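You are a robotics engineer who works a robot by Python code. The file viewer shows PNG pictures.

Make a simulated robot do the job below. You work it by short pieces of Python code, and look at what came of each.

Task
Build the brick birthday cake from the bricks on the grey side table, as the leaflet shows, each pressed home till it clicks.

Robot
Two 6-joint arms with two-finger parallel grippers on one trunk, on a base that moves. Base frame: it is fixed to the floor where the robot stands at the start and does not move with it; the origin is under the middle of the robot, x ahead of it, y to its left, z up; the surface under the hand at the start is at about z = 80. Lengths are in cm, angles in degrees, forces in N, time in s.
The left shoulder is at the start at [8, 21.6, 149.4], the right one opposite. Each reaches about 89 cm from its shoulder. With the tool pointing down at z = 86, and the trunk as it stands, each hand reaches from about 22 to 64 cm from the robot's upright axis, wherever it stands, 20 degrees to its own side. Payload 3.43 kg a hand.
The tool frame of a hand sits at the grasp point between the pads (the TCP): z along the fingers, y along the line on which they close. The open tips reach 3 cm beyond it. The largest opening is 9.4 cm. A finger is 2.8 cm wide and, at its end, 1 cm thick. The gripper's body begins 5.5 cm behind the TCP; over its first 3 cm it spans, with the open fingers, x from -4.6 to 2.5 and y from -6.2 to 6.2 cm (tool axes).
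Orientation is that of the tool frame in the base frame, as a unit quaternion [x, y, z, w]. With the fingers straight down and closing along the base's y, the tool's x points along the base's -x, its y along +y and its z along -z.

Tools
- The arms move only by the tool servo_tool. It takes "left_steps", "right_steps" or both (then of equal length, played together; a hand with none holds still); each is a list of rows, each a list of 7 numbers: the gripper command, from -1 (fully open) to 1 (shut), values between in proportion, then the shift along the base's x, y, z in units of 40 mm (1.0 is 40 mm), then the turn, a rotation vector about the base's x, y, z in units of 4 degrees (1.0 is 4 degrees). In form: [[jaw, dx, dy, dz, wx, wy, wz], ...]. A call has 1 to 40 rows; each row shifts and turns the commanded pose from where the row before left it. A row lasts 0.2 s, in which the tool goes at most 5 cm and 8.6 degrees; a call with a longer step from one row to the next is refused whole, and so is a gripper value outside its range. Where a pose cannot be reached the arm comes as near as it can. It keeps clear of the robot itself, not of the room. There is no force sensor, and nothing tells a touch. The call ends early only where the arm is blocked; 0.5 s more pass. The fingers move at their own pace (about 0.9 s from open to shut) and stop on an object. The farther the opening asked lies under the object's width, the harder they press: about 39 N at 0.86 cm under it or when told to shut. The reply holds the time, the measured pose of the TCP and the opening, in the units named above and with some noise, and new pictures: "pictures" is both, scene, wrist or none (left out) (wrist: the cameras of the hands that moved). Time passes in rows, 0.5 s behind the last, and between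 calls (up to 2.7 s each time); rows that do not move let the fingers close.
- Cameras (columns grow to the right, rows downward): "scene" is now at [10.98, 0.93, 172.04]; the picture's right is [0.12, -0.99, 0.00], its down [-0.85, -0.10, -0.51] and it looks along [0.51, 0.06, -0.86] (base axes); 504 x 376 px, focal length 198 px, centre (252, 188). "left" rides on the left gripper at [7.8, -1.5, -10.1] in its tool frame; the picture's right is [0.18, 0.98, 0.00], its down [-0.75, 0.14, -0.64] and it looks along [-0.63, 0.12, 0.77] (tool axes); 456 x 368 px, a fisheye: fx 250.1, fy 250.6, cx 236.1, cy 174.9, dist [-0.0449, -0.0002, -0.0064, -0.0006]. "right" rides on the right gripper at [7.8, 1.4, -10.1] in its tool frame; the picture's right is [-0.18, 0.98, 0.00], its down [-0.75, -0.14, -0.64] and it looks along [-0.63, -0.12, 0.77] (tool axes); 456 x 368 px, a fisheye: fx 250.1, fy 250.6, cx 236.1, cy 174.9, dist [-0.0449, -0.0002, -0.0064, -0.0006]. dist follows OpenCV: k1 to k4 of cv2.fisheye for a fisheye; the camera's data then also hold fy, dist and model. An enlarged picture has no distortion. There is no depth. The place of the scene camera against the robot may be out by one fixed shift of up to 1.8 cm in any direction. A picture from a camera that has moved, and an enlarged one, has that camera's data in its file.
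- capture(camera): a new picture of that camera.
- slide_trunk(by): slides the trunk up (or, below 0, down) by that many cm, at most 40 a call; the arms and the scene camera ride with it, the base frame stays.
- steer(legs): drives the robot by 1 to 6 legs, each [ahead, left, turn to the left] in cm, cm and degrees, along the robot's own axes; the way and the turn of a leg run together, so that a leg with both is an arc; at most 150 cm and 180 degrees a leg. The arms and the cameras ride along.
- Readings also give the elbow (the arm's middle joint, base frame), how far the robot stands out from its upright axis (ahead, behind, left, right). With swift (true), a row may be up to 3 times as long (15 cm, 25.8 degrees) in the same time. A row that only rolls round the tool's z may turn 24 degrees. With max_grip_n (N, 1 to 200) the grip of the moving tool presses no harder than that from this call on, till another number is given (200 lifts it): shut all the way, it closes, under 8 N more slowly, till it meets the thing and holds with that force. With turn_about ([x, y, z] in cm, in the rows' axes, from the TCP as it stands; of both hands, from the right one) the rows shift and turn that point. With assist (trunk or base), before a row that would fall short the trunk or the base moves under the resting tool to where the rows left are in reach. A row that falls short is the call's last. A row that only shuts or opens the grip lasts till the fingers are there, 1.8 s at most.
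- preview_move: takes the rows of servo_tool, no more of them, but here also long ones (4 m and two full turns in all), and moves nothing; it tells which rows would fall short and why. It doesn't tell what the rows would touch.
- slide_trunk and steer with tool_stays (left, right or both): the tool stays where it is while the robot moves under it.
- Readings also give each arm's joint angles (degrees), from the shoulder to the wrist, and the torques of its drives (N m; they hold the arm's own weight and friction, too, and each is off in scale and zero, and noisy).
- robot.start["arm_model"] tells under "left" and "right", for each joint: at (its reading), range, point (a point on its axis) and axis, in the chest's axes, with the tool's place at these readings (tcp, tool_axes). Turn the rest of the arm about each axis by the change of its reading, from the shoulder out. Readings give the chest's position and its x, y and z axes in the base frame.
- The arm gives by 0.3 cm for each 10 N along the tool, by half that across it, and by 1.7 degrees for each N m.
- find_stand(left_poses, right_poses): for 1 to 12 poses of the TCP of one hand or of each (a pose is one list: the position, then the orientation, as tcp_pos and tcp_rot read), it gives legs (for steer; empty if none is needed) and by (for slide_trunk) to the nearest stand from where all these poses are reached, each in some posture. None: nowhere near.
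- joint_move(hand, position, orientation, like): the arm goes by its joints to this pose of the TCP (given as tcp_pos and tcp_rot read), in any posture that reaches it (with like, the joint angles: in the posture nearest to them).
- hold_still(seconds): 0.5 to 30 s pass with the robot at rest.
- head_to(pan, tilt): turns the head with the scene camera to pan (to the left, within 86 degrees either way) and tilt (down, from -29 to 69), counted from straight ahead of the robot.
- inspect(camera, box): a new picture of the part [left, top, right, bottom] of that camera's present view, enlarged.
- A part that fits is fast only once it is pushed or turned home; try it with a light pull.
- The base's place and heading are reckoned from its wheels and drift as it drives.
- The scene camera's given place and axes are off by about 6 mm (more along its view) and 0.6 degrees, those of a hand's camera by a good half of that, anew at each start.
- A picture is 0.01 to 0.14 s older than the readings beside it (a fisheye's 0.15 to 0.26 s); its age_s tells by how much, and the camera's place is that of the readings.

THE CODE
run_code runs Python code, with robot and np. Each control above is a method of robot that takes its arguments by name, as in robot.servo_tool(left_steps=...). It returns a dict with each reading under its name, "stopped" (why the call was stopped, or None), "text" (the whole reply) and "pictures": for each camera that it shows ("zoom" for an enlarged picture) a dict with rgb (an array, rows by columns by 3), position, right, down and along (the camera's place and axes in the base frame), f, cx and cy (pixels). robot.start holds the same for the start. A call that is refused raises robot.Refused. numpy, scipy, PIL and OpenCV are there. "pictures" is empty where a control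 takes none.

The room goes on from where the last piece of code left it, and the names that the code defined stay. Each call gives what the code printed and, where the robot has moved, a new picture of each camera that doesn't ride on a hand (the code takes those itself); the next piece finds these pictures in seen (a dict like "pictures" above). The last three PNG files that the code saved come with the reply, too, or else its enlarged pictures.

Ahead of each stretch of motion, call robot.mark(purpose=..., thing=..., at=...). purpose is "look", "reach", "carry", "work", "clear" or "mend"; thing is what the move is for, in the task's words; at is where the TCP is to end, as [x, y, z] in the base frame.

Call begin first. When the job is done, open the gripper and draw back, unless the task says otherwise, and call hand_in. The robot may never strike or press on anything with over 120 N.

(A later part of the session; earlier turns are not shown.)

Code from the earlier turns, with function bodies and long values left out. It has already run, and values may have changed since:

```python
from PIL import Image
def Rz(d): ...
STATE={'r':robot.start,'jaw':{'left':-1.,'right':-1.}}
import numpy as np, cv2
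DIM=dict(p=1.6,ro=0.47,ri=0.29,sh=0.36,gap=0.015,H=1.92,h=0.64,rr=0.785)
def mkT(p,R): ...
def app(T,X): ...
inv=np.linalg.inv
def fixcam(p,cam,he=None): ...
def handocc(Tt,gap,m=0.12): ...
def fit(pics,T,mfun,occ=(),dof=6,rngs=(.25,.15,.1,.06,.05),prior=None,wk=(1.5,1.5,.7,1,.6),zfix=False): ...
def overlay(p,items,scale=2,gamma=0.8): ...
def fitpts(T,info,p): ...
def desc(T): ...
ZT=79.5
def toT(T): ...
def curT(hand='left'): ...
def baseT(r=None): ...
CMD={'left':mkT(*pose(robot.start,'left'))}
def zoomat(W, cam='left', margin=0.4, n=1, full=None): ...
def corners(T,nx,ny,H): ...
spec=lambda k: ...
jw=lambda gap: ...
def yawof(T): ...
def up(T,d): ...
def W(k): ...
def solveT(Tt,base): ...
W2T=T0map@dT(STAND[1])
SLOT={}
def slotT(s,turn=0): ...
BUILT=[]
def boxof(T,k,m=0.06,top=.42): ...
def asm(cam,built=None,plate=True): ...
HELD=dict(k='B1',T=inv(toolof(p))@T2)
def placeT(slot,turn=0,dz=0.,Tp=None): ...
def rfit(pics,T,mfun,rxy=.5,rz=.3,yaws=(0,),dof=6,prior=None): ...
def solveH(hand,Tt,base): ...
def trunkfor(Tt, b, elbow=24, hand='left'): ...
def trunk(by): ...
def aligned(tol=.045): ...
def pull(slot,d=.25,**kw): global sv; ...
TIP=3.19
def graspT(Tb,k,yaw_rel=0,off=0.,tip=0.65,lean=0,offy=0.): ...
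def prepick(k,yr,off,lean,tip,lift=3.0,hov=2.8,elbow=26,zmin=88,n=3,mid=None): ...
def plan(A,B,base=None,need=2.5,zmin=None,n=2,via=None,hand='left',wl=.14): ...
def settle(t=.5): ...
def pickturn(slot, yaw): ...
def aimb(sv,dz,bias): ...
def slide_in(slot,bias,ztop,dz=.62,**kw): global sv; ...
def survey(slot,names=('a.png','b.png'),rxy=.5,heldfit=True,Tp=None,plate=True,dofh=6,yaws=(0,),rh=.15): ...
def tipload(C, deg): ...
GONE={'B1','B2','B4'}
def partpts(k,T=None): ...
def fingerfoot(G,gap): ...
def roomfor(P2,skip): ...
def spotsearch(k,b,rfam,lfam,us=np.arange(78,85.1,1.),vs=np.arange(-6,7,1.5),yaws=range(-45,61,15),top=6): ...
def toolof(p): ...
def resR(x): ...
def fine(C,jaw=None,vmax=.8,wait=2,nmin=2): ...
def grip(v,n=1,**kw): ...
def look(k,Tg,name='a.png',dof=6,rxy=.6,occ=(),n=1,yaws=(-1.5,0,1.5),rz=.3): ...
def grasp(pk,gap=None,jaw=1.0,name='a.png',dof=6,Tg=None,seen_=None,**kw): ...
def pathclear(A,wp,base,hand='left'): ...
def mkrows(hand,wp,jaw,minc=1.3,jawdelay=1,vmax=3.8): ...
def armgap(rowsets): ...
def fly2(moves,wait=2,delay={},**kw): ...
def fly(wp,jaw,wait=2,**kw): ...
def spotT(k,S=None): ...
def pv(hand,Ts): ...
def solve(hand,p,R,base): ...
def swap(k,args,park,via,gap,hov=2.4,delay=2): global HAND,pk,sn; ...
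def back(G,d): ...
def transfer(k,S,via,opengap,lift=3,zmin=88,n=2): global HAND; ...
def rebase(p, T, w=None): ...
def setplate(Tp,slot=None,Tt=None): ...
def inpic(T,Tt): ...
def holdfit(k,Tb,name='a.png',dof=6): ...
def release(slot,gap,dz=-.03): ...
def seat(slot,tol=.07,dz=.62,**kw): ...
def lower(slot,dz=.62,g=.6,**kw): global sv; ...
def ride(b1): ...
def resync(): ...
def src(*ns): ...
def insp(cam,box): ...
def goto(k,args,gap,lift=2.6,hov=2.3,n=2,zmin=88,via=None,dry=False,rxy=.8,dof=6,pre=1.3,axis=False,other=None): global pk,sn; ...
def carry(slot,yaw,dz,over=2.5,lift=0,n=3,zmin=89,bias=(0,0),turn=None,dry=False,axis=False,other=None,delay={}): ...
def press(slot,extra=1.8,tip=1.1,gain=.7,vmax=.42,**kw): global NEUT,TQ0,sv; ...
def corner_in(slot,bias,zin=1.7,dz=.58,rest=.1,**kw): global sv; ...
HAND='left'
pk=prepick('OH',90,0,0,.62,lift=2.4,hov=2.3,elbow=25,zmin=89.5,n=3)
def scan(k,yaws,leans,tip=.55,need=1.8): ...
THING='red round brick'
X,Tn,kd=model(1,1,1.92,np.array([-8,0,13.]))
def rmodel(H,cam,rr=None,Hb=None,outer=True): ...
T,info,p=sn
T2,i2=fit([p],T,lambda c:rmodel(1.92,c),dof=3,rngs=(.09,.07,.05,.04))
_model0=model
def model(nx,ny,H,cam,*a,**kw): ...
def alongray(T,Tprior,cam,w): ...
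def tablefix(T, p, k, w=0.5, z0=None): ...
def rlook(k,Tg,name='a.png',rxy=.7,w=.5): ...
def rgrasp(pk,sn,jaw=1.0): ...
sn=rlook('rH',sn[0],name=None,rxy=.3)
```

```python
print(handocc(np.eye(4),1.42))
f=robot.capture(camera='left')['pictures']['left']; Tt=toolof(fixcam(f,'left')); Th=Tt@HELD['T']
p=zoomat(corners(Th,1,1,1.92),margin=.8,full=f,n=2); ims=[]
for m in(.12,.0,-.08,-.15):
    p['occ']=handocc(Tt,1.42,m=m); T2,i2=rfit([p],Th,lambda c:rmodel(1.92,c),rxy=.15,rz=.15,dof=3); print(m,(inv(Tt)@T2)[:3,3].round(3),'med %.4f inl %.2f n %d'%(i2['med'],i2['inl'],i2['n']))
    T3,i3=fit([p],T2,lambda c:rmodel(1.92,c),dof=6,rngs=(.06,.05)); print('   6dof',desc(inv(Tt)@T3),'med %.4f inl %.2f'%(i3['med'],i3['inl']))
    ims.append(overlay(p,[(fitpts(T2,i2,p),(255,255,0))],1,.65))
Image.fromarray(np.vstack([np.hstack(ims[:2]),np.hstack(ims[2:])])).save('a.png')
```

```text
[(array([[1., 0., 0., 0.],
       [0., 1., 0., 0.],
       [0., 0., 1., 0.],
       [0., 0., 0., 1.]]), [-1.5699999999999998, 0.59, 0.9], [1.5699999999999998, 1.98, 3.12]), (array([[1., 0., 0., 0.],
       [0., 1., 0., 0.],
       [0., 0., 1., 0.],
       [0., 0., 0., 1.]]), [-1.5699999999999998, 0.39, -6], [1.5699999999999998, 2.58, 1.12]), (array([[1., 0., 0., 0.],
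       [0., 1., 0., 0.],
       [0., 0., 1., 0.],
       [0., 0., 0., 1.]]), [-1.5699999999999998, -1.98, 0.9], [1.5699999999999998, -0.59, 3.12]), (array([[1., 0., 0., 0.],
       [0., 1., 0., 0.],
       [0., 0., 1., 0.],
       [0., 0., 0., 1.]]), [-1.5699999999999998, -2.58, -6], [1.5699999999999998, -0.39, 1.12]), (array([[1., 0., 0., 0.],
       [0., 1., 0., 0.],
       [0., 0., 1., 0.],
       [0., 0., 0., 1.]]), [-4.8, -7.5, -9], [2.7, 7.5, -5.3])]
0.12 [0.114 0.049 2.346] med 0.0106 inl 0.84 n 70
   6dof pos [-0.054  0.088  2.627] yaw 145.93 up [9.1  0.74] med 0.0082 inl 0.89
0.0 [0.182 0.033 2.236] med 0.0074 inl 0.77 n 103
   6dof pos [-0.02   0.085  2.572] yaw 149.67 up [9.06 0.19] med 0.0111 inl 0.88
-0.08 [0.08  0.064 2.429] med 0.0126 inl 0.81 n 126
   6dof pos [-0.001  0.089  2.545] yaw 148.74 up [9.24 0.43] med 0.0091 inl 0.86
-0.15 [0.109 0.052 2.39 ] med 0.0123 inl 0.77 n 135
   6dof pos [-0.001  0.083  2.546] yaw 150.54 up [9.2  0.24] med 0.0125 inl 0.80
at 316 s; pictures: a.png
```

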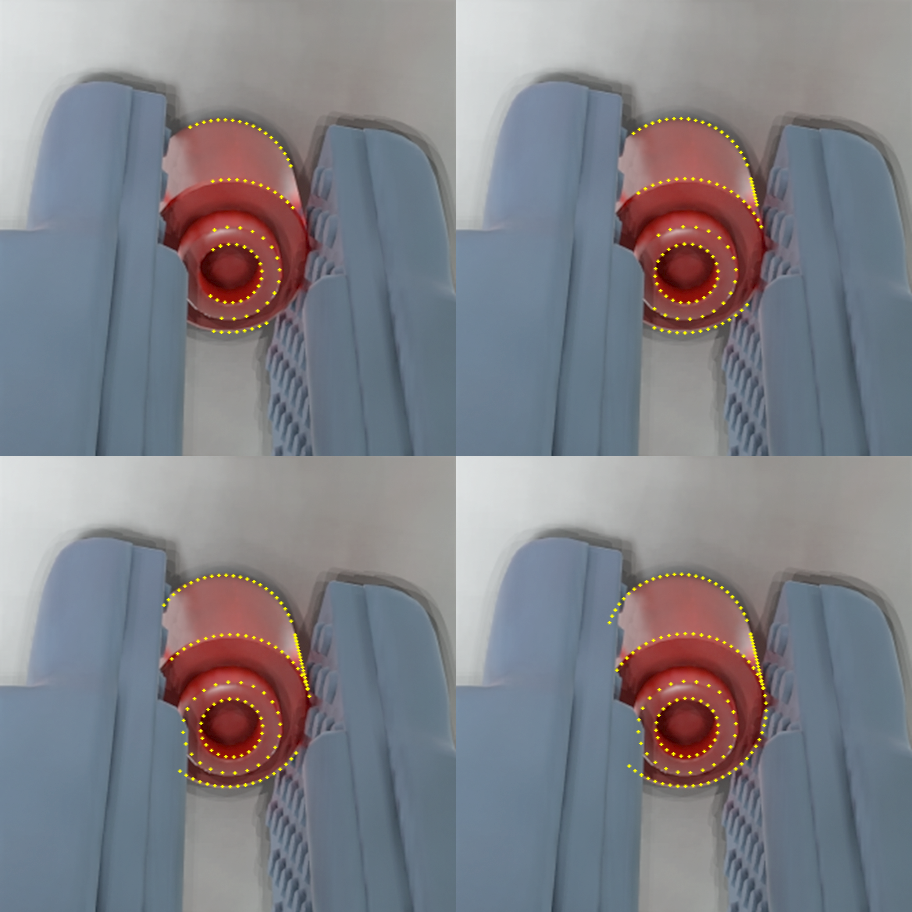

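```python
HELD['T'][:3,3]=[.225,.022,2.15]
_survey0=survey
def survey(slot,names=('a.png','b.png'),rxy=.5,w=.92,Tp=None,**kw):
    k=HELD['k']
    if spec(k)[0]>1: return _survey0(slot,names=names,rxy=rxy,Tp=Tp,**kw)
    f=robot.capture(camera='left')['pictures']['left']; Tt=toolof(f); gap=STATE['r']['left_finger_gap']
    Th=Tt@HELD['T']; Tp=W('plate') if Tp is None else Tp; zt=max([0]+[SLOT[s][3] for s in BUILT])
    p1=zoomat(corners(Th,*spec(k)),margin=1.6,full=f); p2=zoomat(np.vstack([corners(Tp,8,8,.64),corners(up(Tp,min(zt,6.4)),6,6,0)]),margin=.3,full=f)
    for p_ in (p1,p2): p_['occ']=handocc(Tt,gap)+[boxof(Th,k,m=.1)]
    Tp2,i2=rfit([p1,p2],Tp,asm,rxy=rxy); print('plate',desc(Tp2),'shift',(Tp2[:3,3]-Tp[:3,3]).round(2),'med %.3f inl %.2f n %d'%(i2['med'],i2['inl'],i2['n']))
    p0=zoomat(corners(Th,*spec(k)),margin=.6,full=f)
    p0['occ']=handocc(Tt,gap,m=0.)+[boxof(Tp2@slotT(s),SLOT[s][4],m=.04,top=.42) for s in BUILT if SLOT[s][3]>SLOT[slot][3]-.1]
    Th2,i1=rfit([p0],Th,lambda c:model(*spec(k),c),rxy=kw.get('rh',.15),rz=kw.get('rh',.15),dof=3); Th3,e=alongray(Th2,Th,p0['position'],w)
    print('held in tool',(inv(Tt)@Th3)[:3,3].round(3),'moved',((inv(Tt)@Th3)[:3,3]-HELD['T'][:3,3]).round(3),'ray misfit %.2f med %.3f inl %.2f'%(e,i1['med'],i1['inl'])); Th=Th3; HELD['T']=inv(Tt)@Th
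    S=Tp2@slotT(slot); S=S@mkT([0,0,0],Rz(yawof(inv(S)@Th))); rel=inv(S)@Th; bot=app(inv(Tp2@slotT(slot))@Th,np.array([[0,0,-spec(k)[2]]]))[0]+[0,0,spec(k)[2]]
    print('HELD vs slot',desc(rel),'| underside in plate axes',bot.round(3),'| track',(Tt[:3,3]-CMD['left'][:3,3]).round(2))
    if names:
        Image.fromarray(overlay(p1,[(app(Th2,model(*spec(k),app(inv(Th2),p1['position'][None])[0])[0]),(255,255,0)),(fitpts(Tp2,i2,p1),(255,0,0))],2,.65) if False else overlay(p1,[(fitpts(Tp2,i2,p1),(0,255,255))],2,.65)).save(names[0])
        if len(names)>1: Image.fromarray(overlay(p2,[(fitpts(Tp2,i2,p2),(0,255,255))],2,.65)).save(names[1])
        Image.fromarray(overlay(p0,[(fitpts(Th2,i1,p0),(255,255,0))],1,.65)).save('c.png')
    return dict(Tt=Tt,Th=Th,Tp=Tp2,S=S,rel=rel,p1=p1,p2=p2,i2=i2,ok=i2['inl']>.65,bot=bot)
def turnfor(slot,yaw):
    T=inv(W('plate'))@placeT(slot,0); return yaw-np.degrees(np.arctan2(-T[0,1],T[1,1]))
GONE.add('rH'); slot='red_far'; t=turnfor(slot,-45); print(t)
Pl=placeT(slot,t,0); fr=app(inv(W('plate'))@Pl,np.array([[x,y,z] for x in(-1.4,1.4) for y in(-.71,.71,-1.75,1.75) for z in(3.19,1.6)])); print(fr.round(2))
wp=carry(slot,0,2.0,over=.8,lift=2.6,n=2,zmin=90.5,turn=t,axis=True,dry=True,bias=(.15,-.15)); print(solveT(toT(Pl),baseT()))
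```

```text
-15.000000000000004
[[ 4.48 -5.51  5.08]
 [ 4.68 -5.72  6.64]
 [ 5.48 -4.51  5.08]
 [ 5.69 -4.71  6.64]
 [ 3.74 -6.25  5.08]
 [ 3.95 -6.45  6.64]
 [ 6.22 -3.77  5.08]
 [ 6.42 -3.98  6.64]
 [ 2.53 -3.57  5.59]
 [ 2.74 -3.77  7.15]
 [ 3.54 -2.56  5.59]
 [ 3.74 -2.77  7.15]
 [ 1.8  -4.3   5.59]
 [ 2.   -4.51  7.15]
 [ 4.27 -1.83  5.59]
 [ 4.48 -2.03  7.15]]
path (11, np.float64(18.8), np.float64(2.2)) [array([74.2,  0.6, 86.3]), array([78.3,  8.1, 90.5]), array([77.5, 17.4, 91.2]), array([75.7, 26.7, 91.6]), array([75.7, 26.7, 90.8])] tool at plate [ 4.57 -4.6  10.47]
(array([  5.178,  14.83 ,  68.035,  -6.995, -90.73 , -41.553]), np.float64(24.270458031651344), np.float64(4.285351713777414))
at 316 s; pictures: none, as the robot has not moved
```

```python
carry(slot,0,2.0,over=.8,lift=2.6,n=2,zmin=90.5,turn=t,axis=True,bias=(.1,-.1))
sv=survey(slot,rxy=.8,rh=.3); print(sv['ok'])
```

```text
path (11, np.float64(18.8), np.float64(2.2)) [array([74.2,  0.6, 86.3]), array([78.3,  8.1, 90.5]), array([77.5, 17.4, 91.2]), array([75.6, 26.8, 91.6]), array([75.6, 26.8, 90.8])] tool at plate [ 4.52 -4.55 10.47]
left 11 rows, minclear 2.2
arm gap 27.4
left t 318.9  tcp [73.45 32.97 90.92] err [ 0.08 -0.18  0.11] [0.17 0.23 0.13] gap 1.42 q [  4.7  14.4  72.4  -7.3 -94.8 -41.5] chest z 150.63
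plate pos [67.747 36.384 80.347] yaw 11.65 up [-0.05 -0.03] shift [-0.28 -0.31  0.01] med 0.008 inl 0.86 n 1670
held in tool [0.227 0.021 2.164] moved [ 0.002 -0.001  0.014] ray misfit -0.13 med 0.010 inl 0.81
HELD vs slot pos [ 0.251 -0.028  2.011] yaw 0.00 up [ 0.21 -0.25] | underside in plate axes [ 0.231 -0.082  2.011] | track [-0.14 -0.29  0.04]
True
at 319 s; pictures: scene, a.png, b.png, c.png
```

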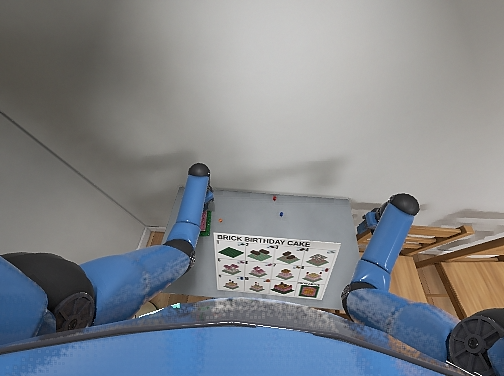

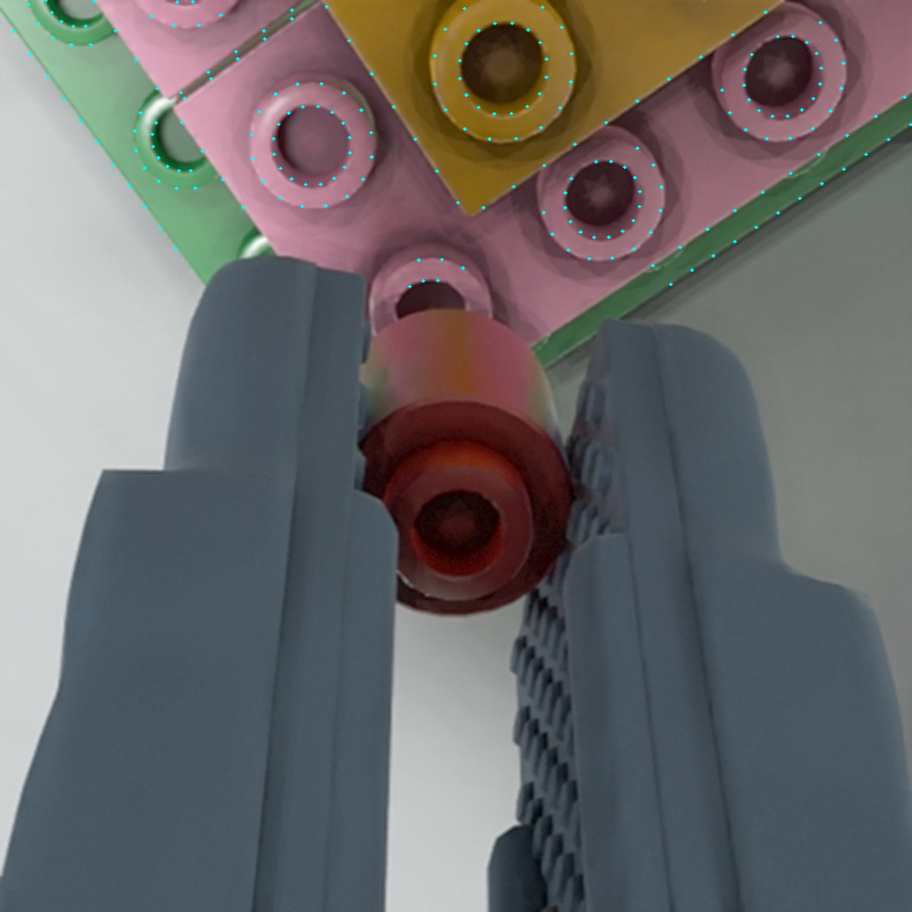

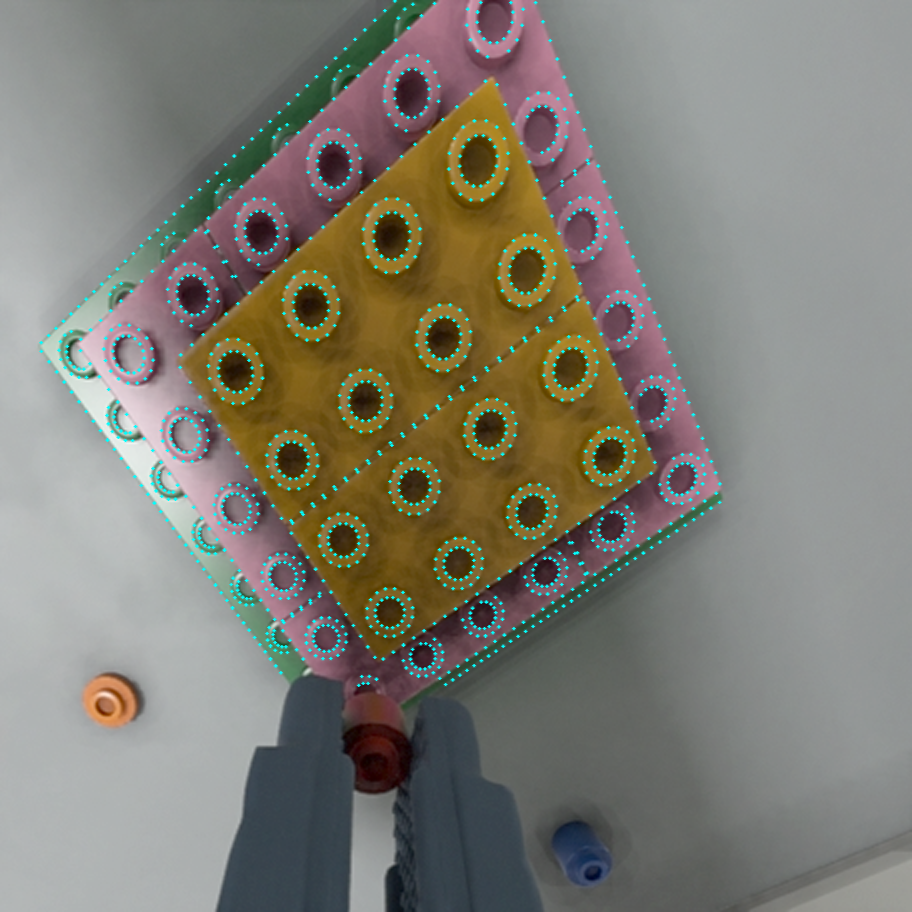

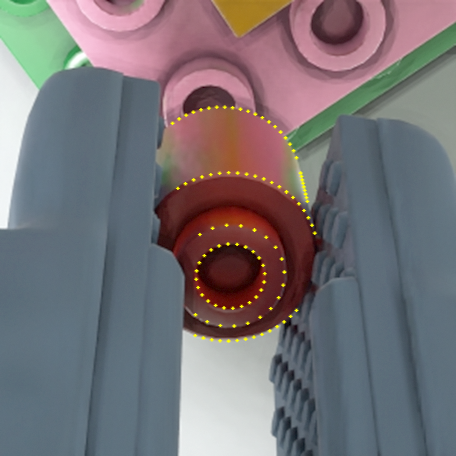

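```python
setplate(sv['Tp'],slot); slide_in(slot,(0,0),1.3,dz=.62); aligned(.06)
```

```text
fine t 320.1  tcp [73.05 33.09 89.56] err [-0.06 -0.11  0.14] [0.13 0.07 0.02] gap 1.42 q [  5.   14.1  70.2  -7.  -92.  -41.5] chest z 150.63
plate pos [67.742 36.412 80.334] yaw 11.54 up [-0.09 -0.18] shift [-0.14 -0.26  0.02] med 0.008 inl 0.89 n 1496
held in tool [0.221 0.023 2.169] moved [-0.006  0.002  0.005] ray misfit -0.10 med 0.007 inl 0.79
HELD vs slot pos [-0.127  0.016  0.538] yaw 0.00 up [-0.    0.04] | underside in plate axes [-0.119  0.047  0.538] | track [-0.3  -0.26 -0.06]
stud errors [0.128 0.128]
at 320 s; pictures: scene, a.png, c.png
```

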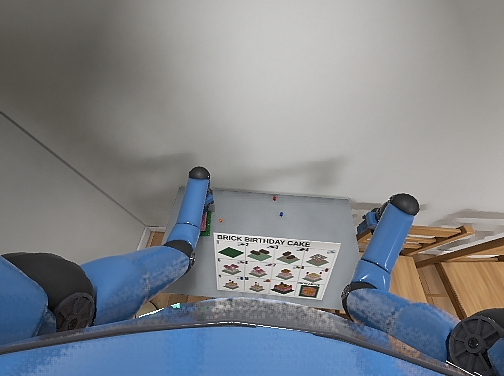

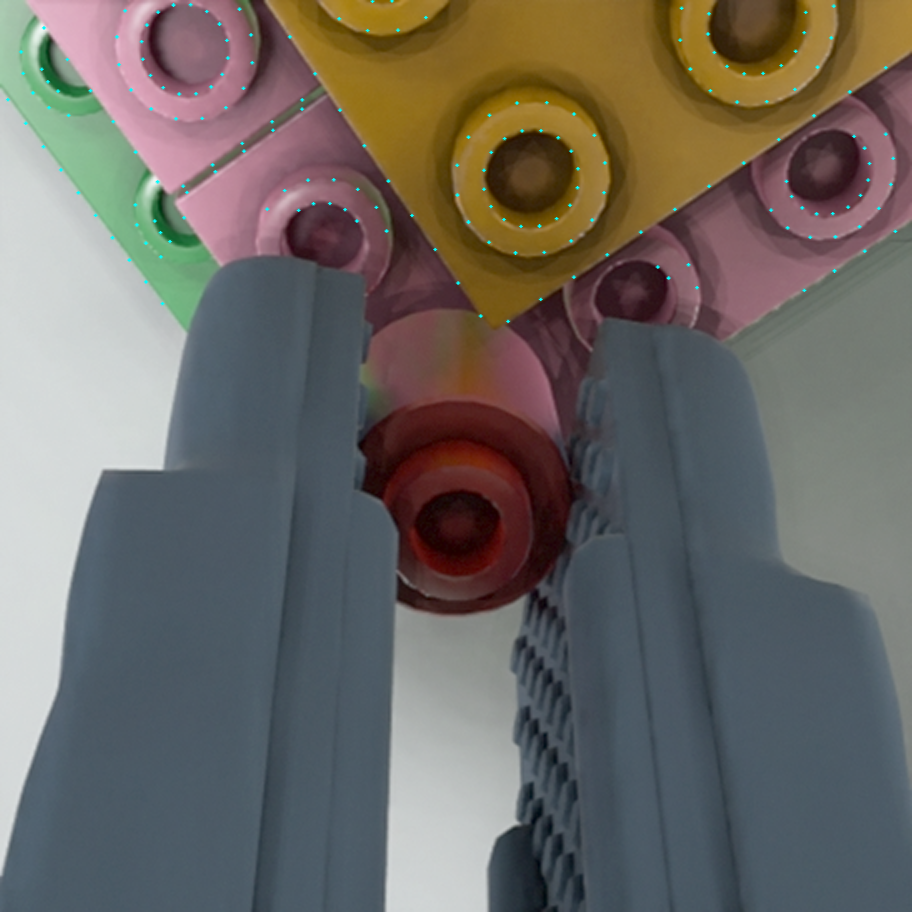

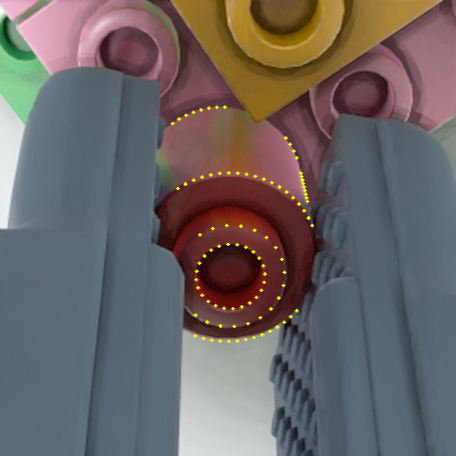

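```python
lower(slot,dz=.57,g=.6); aligned(.06)
```

```text
fine t 321.2  tcp [73.05 33.05 89.5 ] err [-0.14 -0.13  0.05] [0.11 0.07 0.02] gap 1.42 q [  5.   14.4  69.8  -7.  -91.9 -41.4] chest z 150.63
plate pos [67.805 36.368 80.415] yaw 11.54 up [-0.11 -0.04] shift [-0.22 -0.29  0.03] med 0.008 inl 0.88 n 1489
held in tool [0.218 0.029 2.189] moved [-0.003  0.006  0.02 ] ray misfit -0.24 med 0.010 inl 0.81
HELD vs slot pos [ 0.045 -0.009  0.563] yaw -0.00 up [-0.11  0.01] | underside in plate axes [ 0.045 -0.022  0.563] | track [-0.15 -0.31  0.05]
stud errors [0.05 0.05]
at 321 s; pictures: scene, a.png, c.png
```

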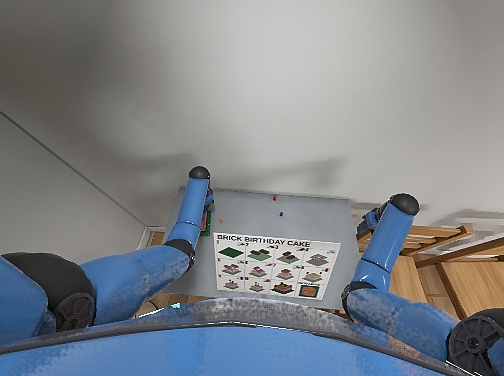

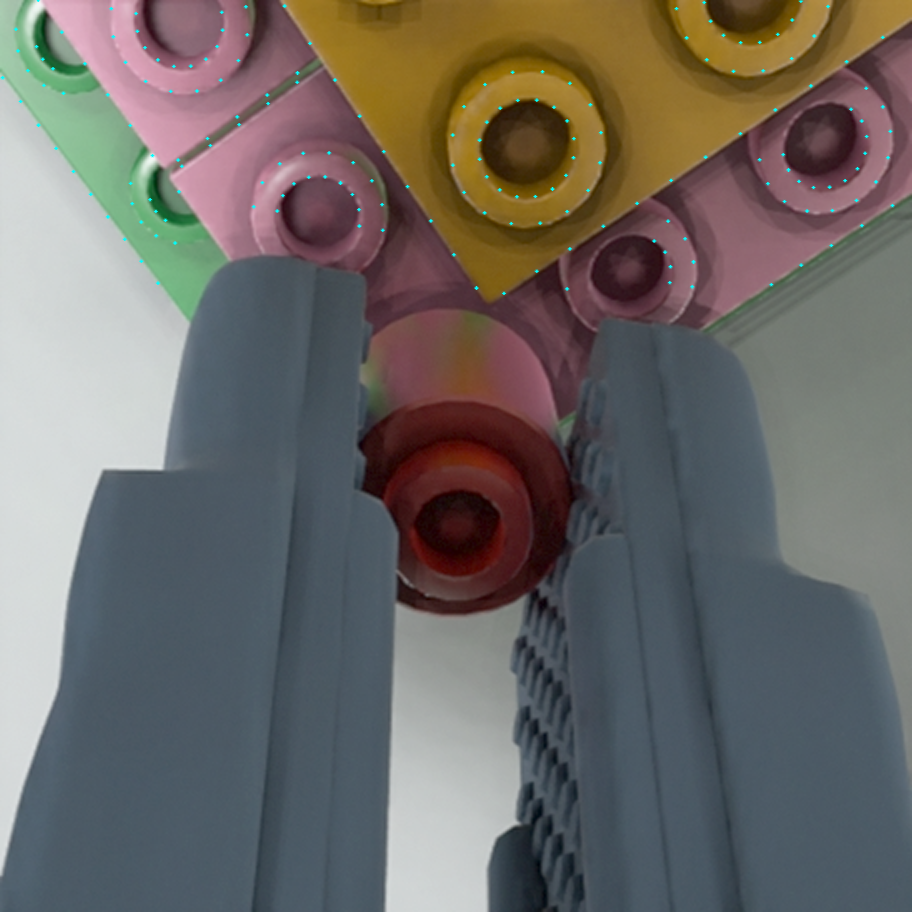

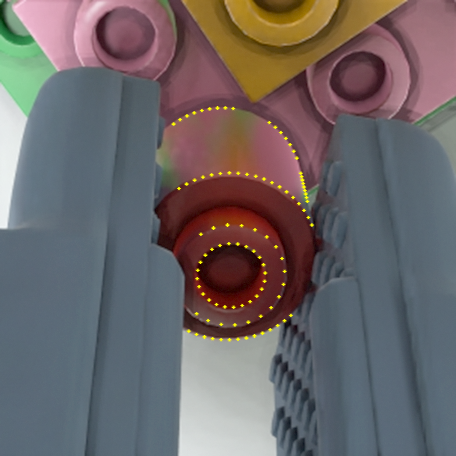

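```python
press(slot,extra=.9,gain=0.1,tip=0,vmax=.35,w=1.,rh=.25)
```

```text
fine t 322.7  tcp [73.12 33.03 88.83] err [-0.02 -0.18  0.84] [ 0.45 -0.03  0.1 ] gap 1.42 q [  5.   15.2  67.3  -7.1 -90.3 -41.2] chest z 150.65
force [  1.   -0.3 -18.4]
plate pos [67.917 36.403 80.407] yaw 11.76 up [ 0.03 -0.03] shift [-0.02 -0.27  0.03] med 0.008 inl 0.87 n 1461
held in tool [0.219 0.034 2.189] moved [ 0.001  0.005 -0.   ] ray misfit -0.28 med 0.011 inl 0.83
HELD vs slot pos [ 0.026  0.018 -0.087] yaw 0.00 up [-0.09 -0.21] | underside in plate axes [ 0.035  0.017 -0.087] | track [ 0.03 -0.27  0.84]
at 323 s; pictures: scene, a.png, c.png
```

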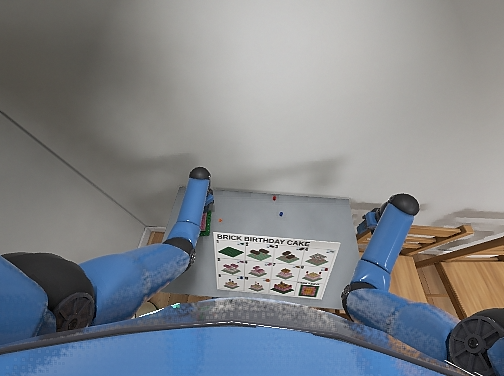

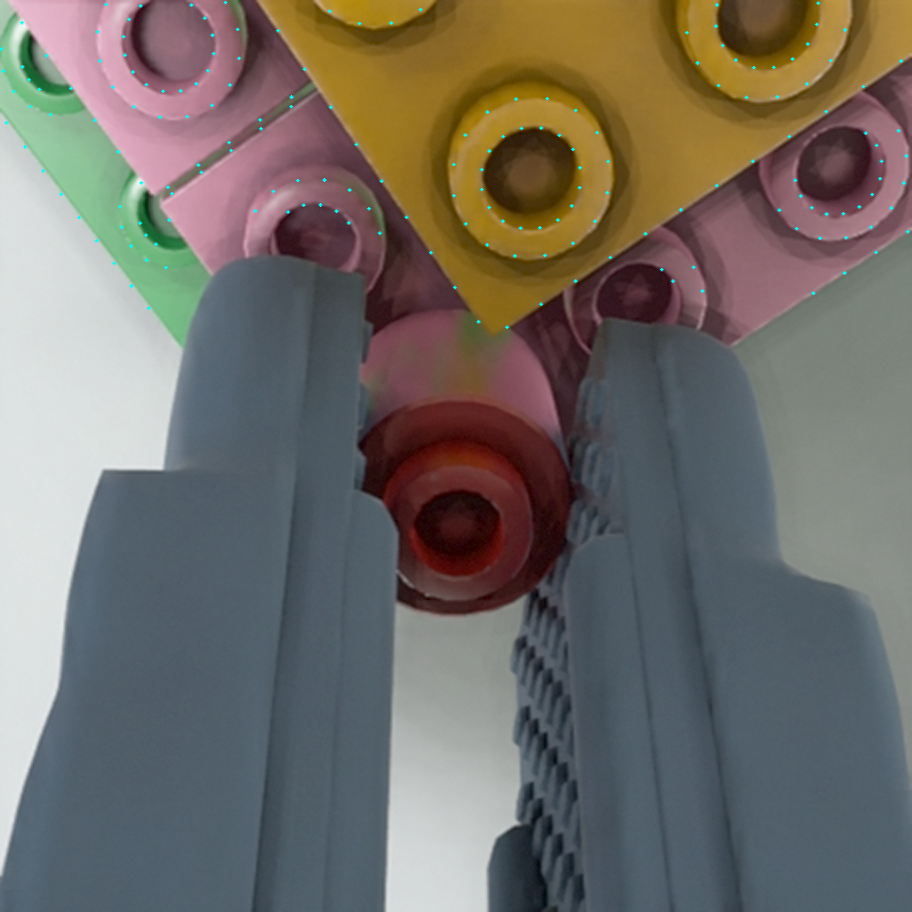

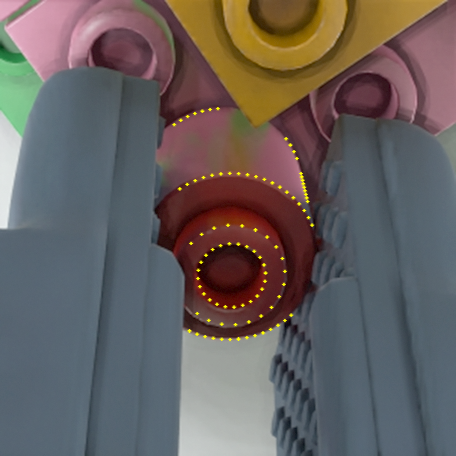

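```python
z0=sv['rel'][2,3]; NEUT=up(NEUT,z0); pull(slot,d=.27,w=1.)
```

```text
fine t 323.8  tcp [73.14 33.04 89.05] err [-0.05 -0.14 -0.02] [ 0.18 -0.07 -0.1 ] gap 1.42 q [  5.   14.6  69.   -6.9 -91.2 -41.4] chest z 150.82
force [-0.8  0.2 -0.3]
plate pos [67.922 36.397 80.577] yaw 11.72 up [-0.75  0.61] shift [-0.02 -0.28  0.2 ] med 0.009 inl 0.88 n 1472
held in tool [0.219 0.035 2.189] moved [ 0.     0.001 -0.   ] ray misfit -0.29 med 0.011 inl 0.84
HELD vs slot pos [ 0.047  0.009 -0.078] yaw -0.00 up [ 0.51 -0.47] | underside in plate axes [ 0.035  0.016 -0.078] | track [-0.09 -0.18  0.04]
at 324 s; pictures: scene, a.png, c.png
```

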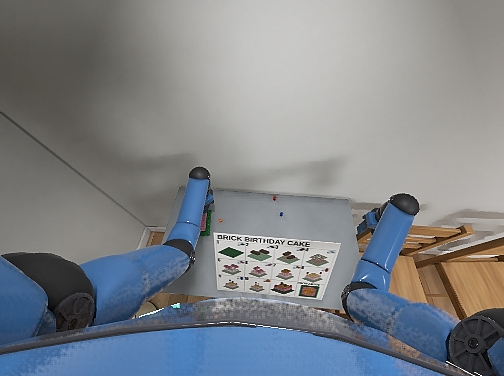

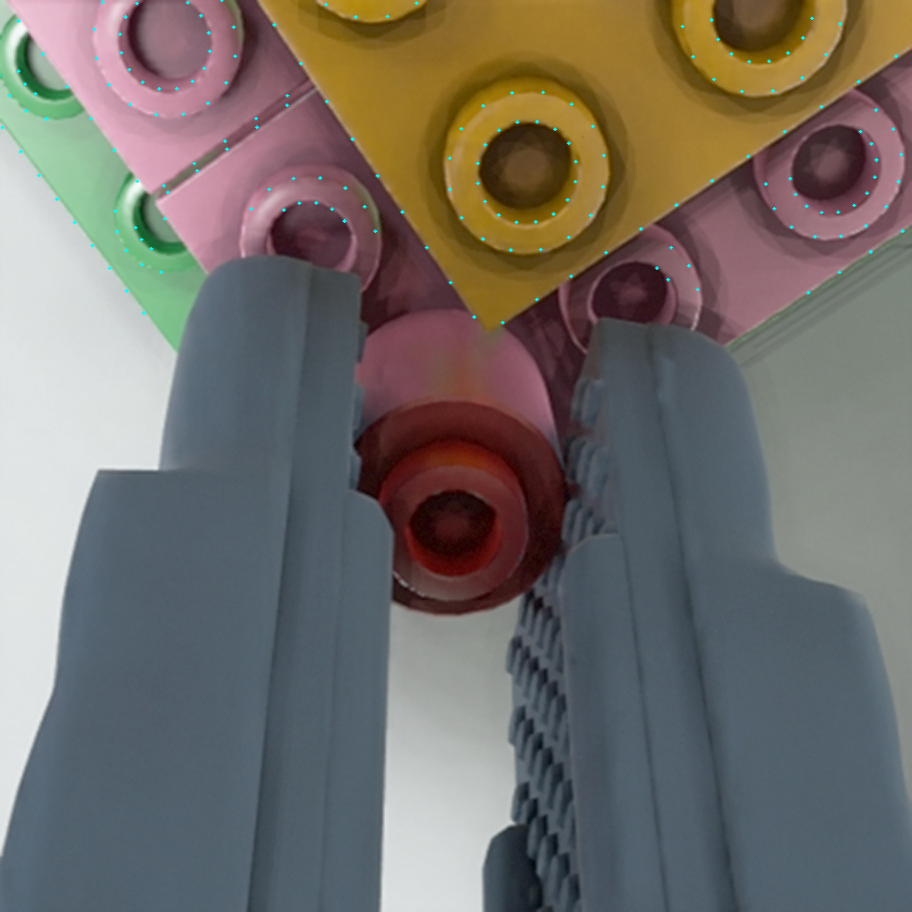

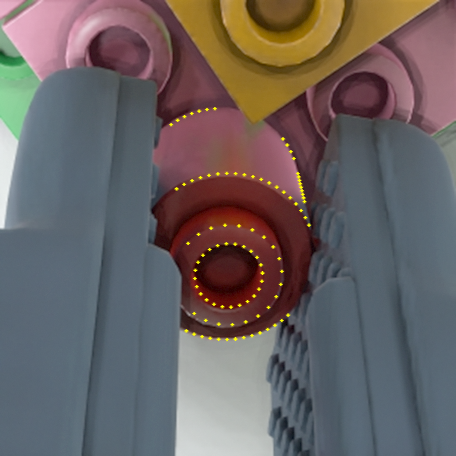

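```python
release(slot,3.0,dz=-.1)
b=baseT(); print(b)
args=(0,0,.55,20); G=graspT(W('rB'),'rB',*args); tz=trunkfor(toT(G),b,25); drop=b[3]-tz; print('trunk',tz,'drop',drop)
bl=b[:3]+[tz]; Hv=back(G,2.3); print('G',solveT(toT(G),bl),'Hv',solveT(toT(Hv),bl),'Hi',solveT(toT(up(Hv,drop)),b))
L=back(CMD['left'],2.8); wp=[L]+plan(L,up(Hv,drop),n=3,zmin=90); print(pathclear(CMD['left'],wp,b),[toT(T)[:3,3].round(1) for T in wp],pv('left',wp))
# the way back with the trunk low
Pl=W('plate')@slotT('red_near'); Pl=graspT(Pl,'rB',-45,0,.55,20); print('place',solveT(toT(Pl),bl),solveT(toT(up(Pl,3)),bl))
A=back(G,3); w2=[A]+plan(A,up(Pl,3),base=bl,n=3,zmin=90); print(pathclear(G,w2,bl),[toT(T)[:3,3].round(1) for T in w2])
print('right',solveH('right',toT(up(CMD['right'],-drop-1.2)),b[:3]+[tz-1.2]))
```

```text
release t 324.7  tcp [73.27 32.97 88.66] err [ 0.08 -0.21 -0.04] [0.26 0.15 0.02] gap 3.07 q [  4.9  14.9  67.7  -7.  -90.5 -41.2] chest z 150.7
plate pos [67.837 36.458 80.277] yaw 11.59 up [-0.03 -0.05] shift [-0.1  -0.22 -0.1 ] med 0.009 inl 0.83 n 1442
[np.float64(26.09572447310579), np.float64(0.29187314805187575), np.float64(-1.3917921181244584), np.float64(150.66051249766565)]
trunk 146.5189385928117 drop 4.141573904853942
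G (array([-30.887,  38.442,  25.   , -14.385, -47.265,  40.564]), np.float64(7.000000274592338), np.float64(2.245418861013127)) Hv (array([-31.354,  31.461,  42.272, -12.678, -57.373,  38.06 ]), np.float64(24.271755055825224), np.float64(0.7320989660422832)) Hi (array([-31.354,  31.461,  42.272, -12.678, -57.373,  38.06 ]), np.float64(24.271755055825224), np.float64(3.032102038852307))
(12, np.float64(20.5), np.float64(2.5)) [array([75.9, 26.5, 91.4]), array([79.6, 18.5, 91.9]), array([82.2, 10.3, 91.7]), array([83.6,  2. , 90.9]), array([84.9, -6.2, 90. ])] every row is in reach
place (array([ 36.356,  -7.773, 100.66 ,  19.128, -87.055, -73.144]), np.float64(9.865615991461183), np.float64(13.133288448409889)) (array([ 36.356,  -7.86 , 106.123,  19.116, -92.136, -71.383]), np.float64(9.779210907106865), np.float64(13.568364979987104))
(20, np.float64(9.8), np.float64(0.6)) [array([84.7, -6.2, 86.5]), array([84.3, -5.7, 99.8]), array([ 77.7,   6.9, 103.2]), array([71.5, 20.9, 97.5]), array([65.2, 34.9, 91.8])]
right (array([ 29.399,   7.12 ,  91.888,  -0.004, -99.018, -30.791]), np.float64(15.98201229209917), np.float64(4.428403239295004))
at 325 s; pictures: scene, a.png
```

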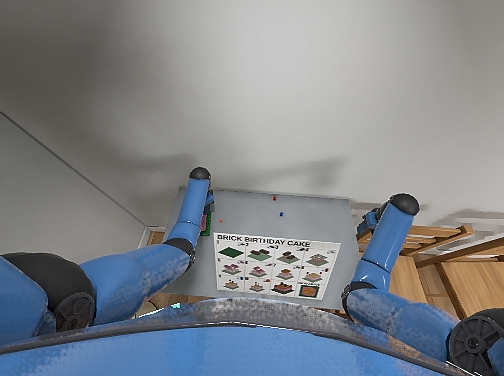

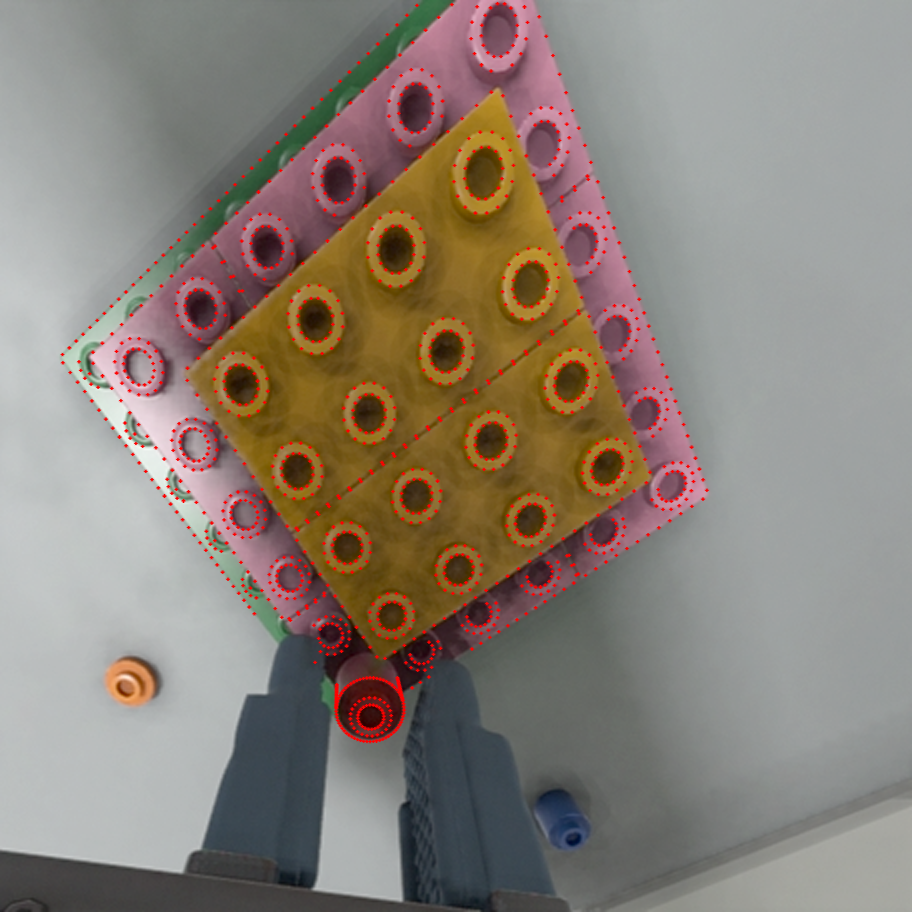

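```python
args=(0,0,.22,19); pk=dict(k='rB',args=args); G=graspT(W('rB'),'rB',*args); tz=trunkfor(toT(G),b,25); drop=b[3]-tz; print('trunk',tz,'drop',drop)
Hi=up(G,drop); print('G',solveT(toT(G),b[:3]+[tz]),'Hi',solveT(toT(Hi),b))
L=back(CMD['left'],2.8); wp=[L]+plan(L,Hi,n=3,zmin=90); print(pathclear(CMD['left'],wp,b),[toT(T)[:3,3].round(1) for T in wp])
robot.mark(purpose='reach',thing=THING,at=list(G[:3,3])); fly(wp,jw(3.2))
sn=rlook('rB',W('rB'),rxy=.9)
```

```text
trunk 145.90591289573325 drop 4.754599601932398
G (array([-30.66 ,  38.878,  25.   , -13.344, -48.405,  39.573]), np.float64(7.000000274592807), np.float64(2.0707798189813844)) Hi (array([-30.66 ,  38.878,  25.   , -13.344, -48.405,  39.573]), np.float64(7.000000274592807), np.float64(2.0707798189813844))
(12, np.float64(7.0), np.float64(2.1)) [array([75.9, 26.5, 91.4]), array([79.6, 18.1, 91.7]), array([82. ,  9.7, 91.3]), array([82.5,  1.4, 90. ]), array([85.8, -6.2, 88.1])]
left 12 rows, minclear 2.1
arm gap 25.0
left t 327.7  tcp [86.01  1.22 88.13] err [-0.19  0.11 -0.04] [ 0.03  0.23 -0.1 ] gap 3.23 q [-30.8  38.5  25.8 -13.2 -49.   39.5] chest z 150.7
rB pos [87.234  1.173 81.621] yaw 4.76 up [0. 0.] | shift [-0.   -0.02 -0.02] med 0.008 inl 0.85 n 158
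   on table [87.21  1.17 81.65] in tool [0.89 0.02 6.47]
at 328 s; pictures: scene, a.png
```

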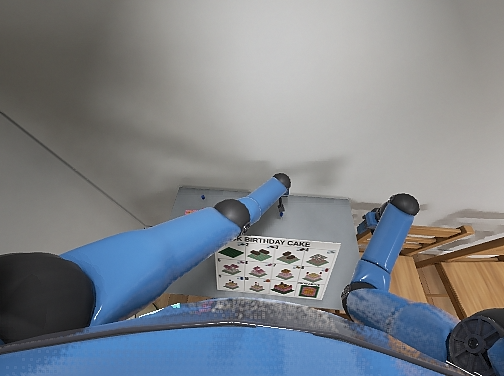

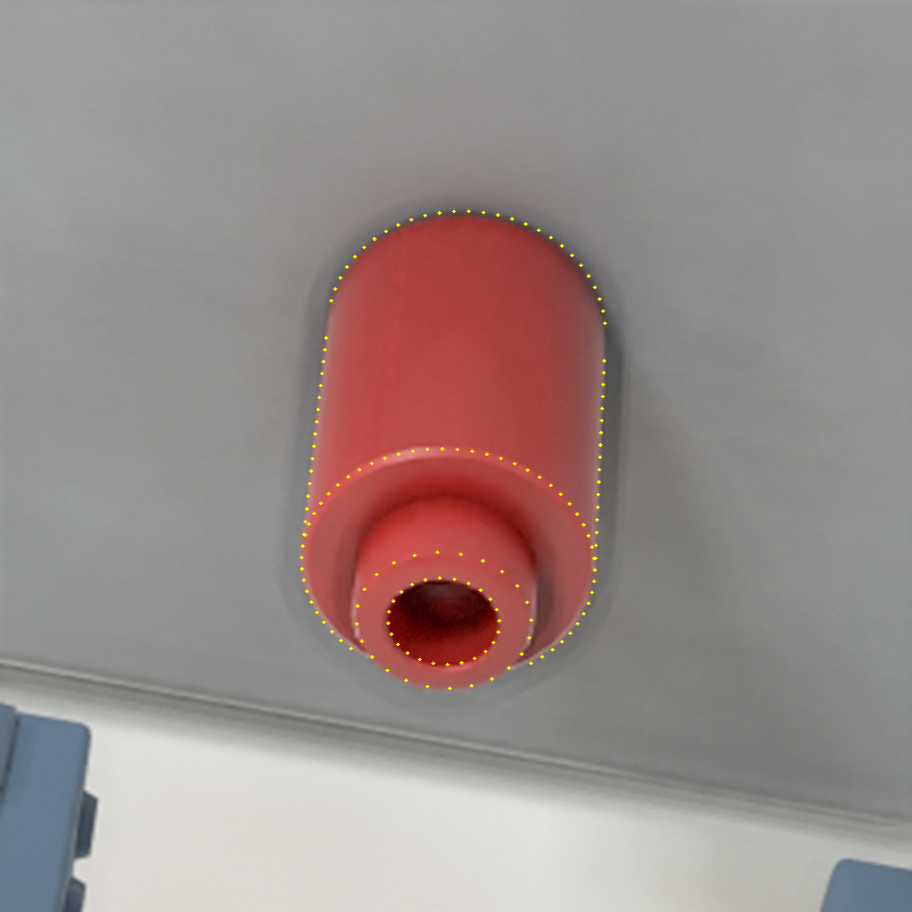

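```python
T,info,p=sn; C=CMD['left'].copy(); Tb=rebase(p,T); CMD['left']=C; G=graspT(Tb,'rB',*args); d=G[:3,3]-C[:3,3]; print('to go',d.round(2))
assert np.hypot(*d[:2])<.35
print('right',solveH('right',toT(up(CMD['right'],d[2])),b[:3]+[baseT()[3]+d[2]])[1:])
trunk(d[2]); settle()
sn=rlook('rB',T,rxy=.5); T,info,p=sn; print('wanted in tool',(inv(G)@Tb)[:3,3].round(2))
```

```text
to go [ 0.19  0.04 -4.64]
right (np.float64(15.982012292099128), np.float64(4.6318308009718825))
trunk -4.6 t 328.9  tcp [86.07  1.12 83.59] err [-0.13  0.01  0.07] [ 0.03  0.11 -0.1 ] gap 3.23 q [-30.7  38.5  25.9 -13.1 -49.   39.4] chest z 146.05
   travel left [-79.2, 4.8]
rB pos [87.358  1.064 81.848] yaw 4.76 up [0. 0.] | shift [ 0.15 -0.1   0.19] med 0.008 inl 0.87 n 157
   on table [87.46  1.09 81.77] in tool [-0.74  0.06  2.21]
wanted in tool [-0.41  0.    2.01]
at 329 s; pictures: scene, a.png
```

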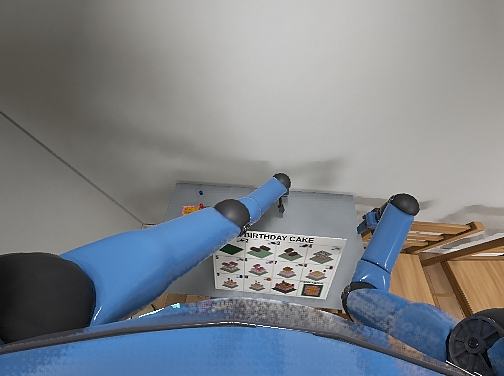

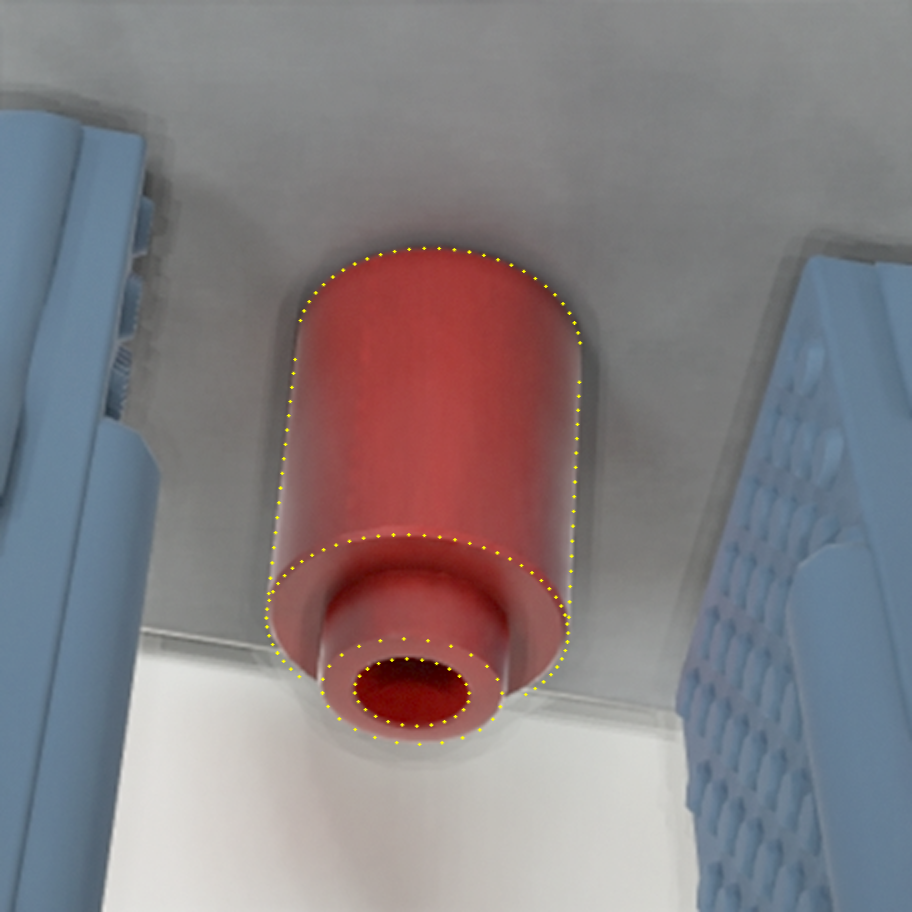

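```python
Rn=(inv(G)@Tb)[:3,:3]; Pprior=np.array([-.63,.01,2.05])
grip(1.0); settle()
def rhold(k,Pprior,Rn,w=1.):
    f=robot.capture(camera='left')['pictures']['left']; Tt=toolof(fixcam(f,'left')); Th=Tt@mkT(Pprior,Rn)
    p=zoomat(corners(Th,*spec(k)),margin=.6,full=f,n=2); p['occ']=handocc(Tt,STATE['r']['left_finger_gap'],m=0.)
    T2,i2=rfit([p],Th,lambda c:model(*spec(k),c),rxy=.25,rz=.2,dof=3); free=(inv(Tt)@T2)[:3,3]; cam=app(inv(Tt),p['position'][None])[0]
    ycon=cam+(free-cam)*(.007-cam[1])/(free[1]-cam[1]); T3,e=alongray(T2,Th,p['position'],w); pr=(inv(Tt)@T3)[:3,3]
    print('free',free.round(3),'by y=0',ycon.round(3),'by prior',pr.round(3),'med %.3f inl %.2f n %d'%(i2['med'],i2['inl'],i2['n']),'gap',STATE['r']['left_finger_gap'])
    Image.fromarray(overlay(p,[(fitpts(T2,i2,p),(255,255,0))],2,.65)).save('a.png')
    HELD.update(k=k,T=mkT(.65*pr+.35*ycon,Rn)); print('tips above underside %.2f'%(app(inv(HELD['T']),np.array([[0,0,TIP]]))[0,2]+spec(k)[2]))
rhold('rB',Pprior,Rn)
```

```text
grip t 330.1  tcp [86.12  1.16 83.51] err [-0.08  0.05 -0.01] [ 0.03  0.23 -0.1 ] gap 1.45 q [-30.7  38.7  25.4 -13.2 -48.8  39.4] chest z 146.01
free [-0.717  0.031  2.144] by y=0 [-0.586  0.007  1.951] by prior [-0.645  0.018  2.039] med 0.008 inl 0.96 n 77 gap 1.45
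tips above underside 0.60
at 331 s; pictures: scene, a.png
```

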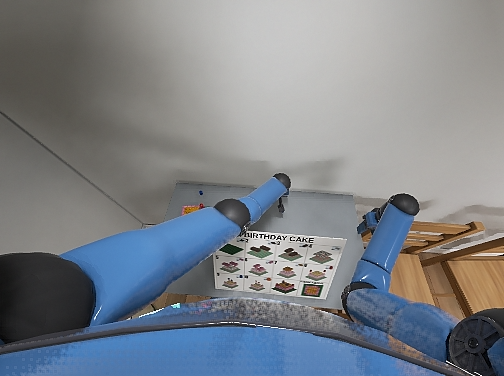

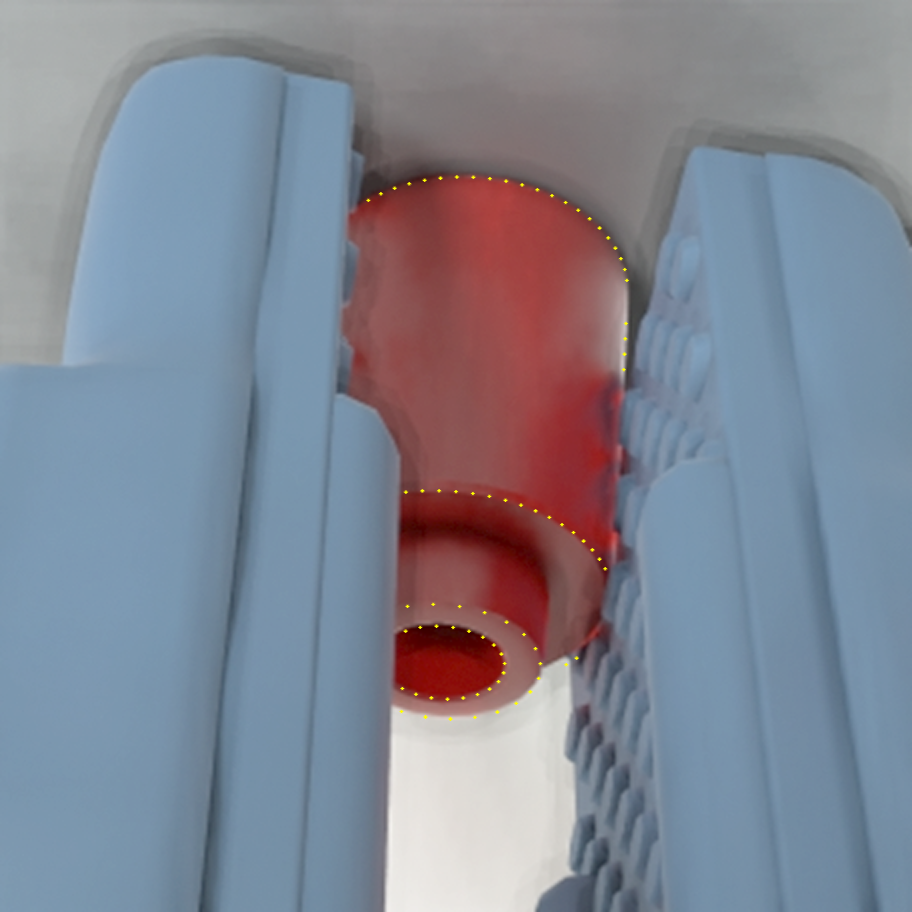

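```python
GONE.add('rB'); slot='red_near'; t=turnfor(slot,-45)
robot.mark(purpose='carry',thing=THING,at=list(placeT(slot,t)[:3,3]))
trunk(4.6)
Pl=placeT(slot,t,0); fr=app(inv(W('plate'))@Pl,np.array([[x,y,3.19] for x in(-1.4,1.4) for y in(-.71,.71,-1.75,1.75)])); print(fr.round(2))
wp=carry(slot,0,2.0,over=1.6,lift=0,n=3,zmin=92,turn=t,dry=True,bias=(-.15,.15)); print(solveT(toT(Pl),baseT()))
for T in wp: print(app(inv(W('plate'))@T@HELD['T'],np.array([[0,0,-1.92]]))[0].round(1))
```

```text
trunk 4.6 t 331.8  tcp [86.12  1.02 88.13] err [-0.08 -0.09  0.01] [ 0.14  0.23 -0.08] gap 1.45 q [-30.7  38.5  25.8 -13.1 -49.   39.3] chest z 150.64
   travel left [-83.8, 0.2]
[[-3.72  2.7   5.53]
 [-2.72  3.7   5.53]
 [-4.46  1.96  5.53]
 [-1.98  4.44  5.53]
 [-5.59  4.57  4.62]
 [-4.59  5.57  4.62]
 [-6.33  3.83  4.62]
 [-3.85  6.31  4.62]]
path (16, np.float64(9.8), np.float64(2.4)) [array([82.8,  3.1, 94.7]), array([77.3, 13.7, 95.8]), array([71.1, 24.4, 93.9]), array([64.9, 35.1, 92. ]), array([64.9, 35.1, 90.4])] tool at plate [-5.04  5.02 10.1 ]
(array([ 36.251,  -6.851,  91.86 ,  18.439, -79.834, -75.484]), np.float64(10.824250433025025), np.float64(13.595301007313338))
[ 10.  -29.1  10.8]
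[  5.7 -18.2  11.9]
[ 0.8 -7.1 10. ]
[-4.1  4.2  8.1]
[-4.2  4.2  6.5]
at 332 s; pictures: scene
```

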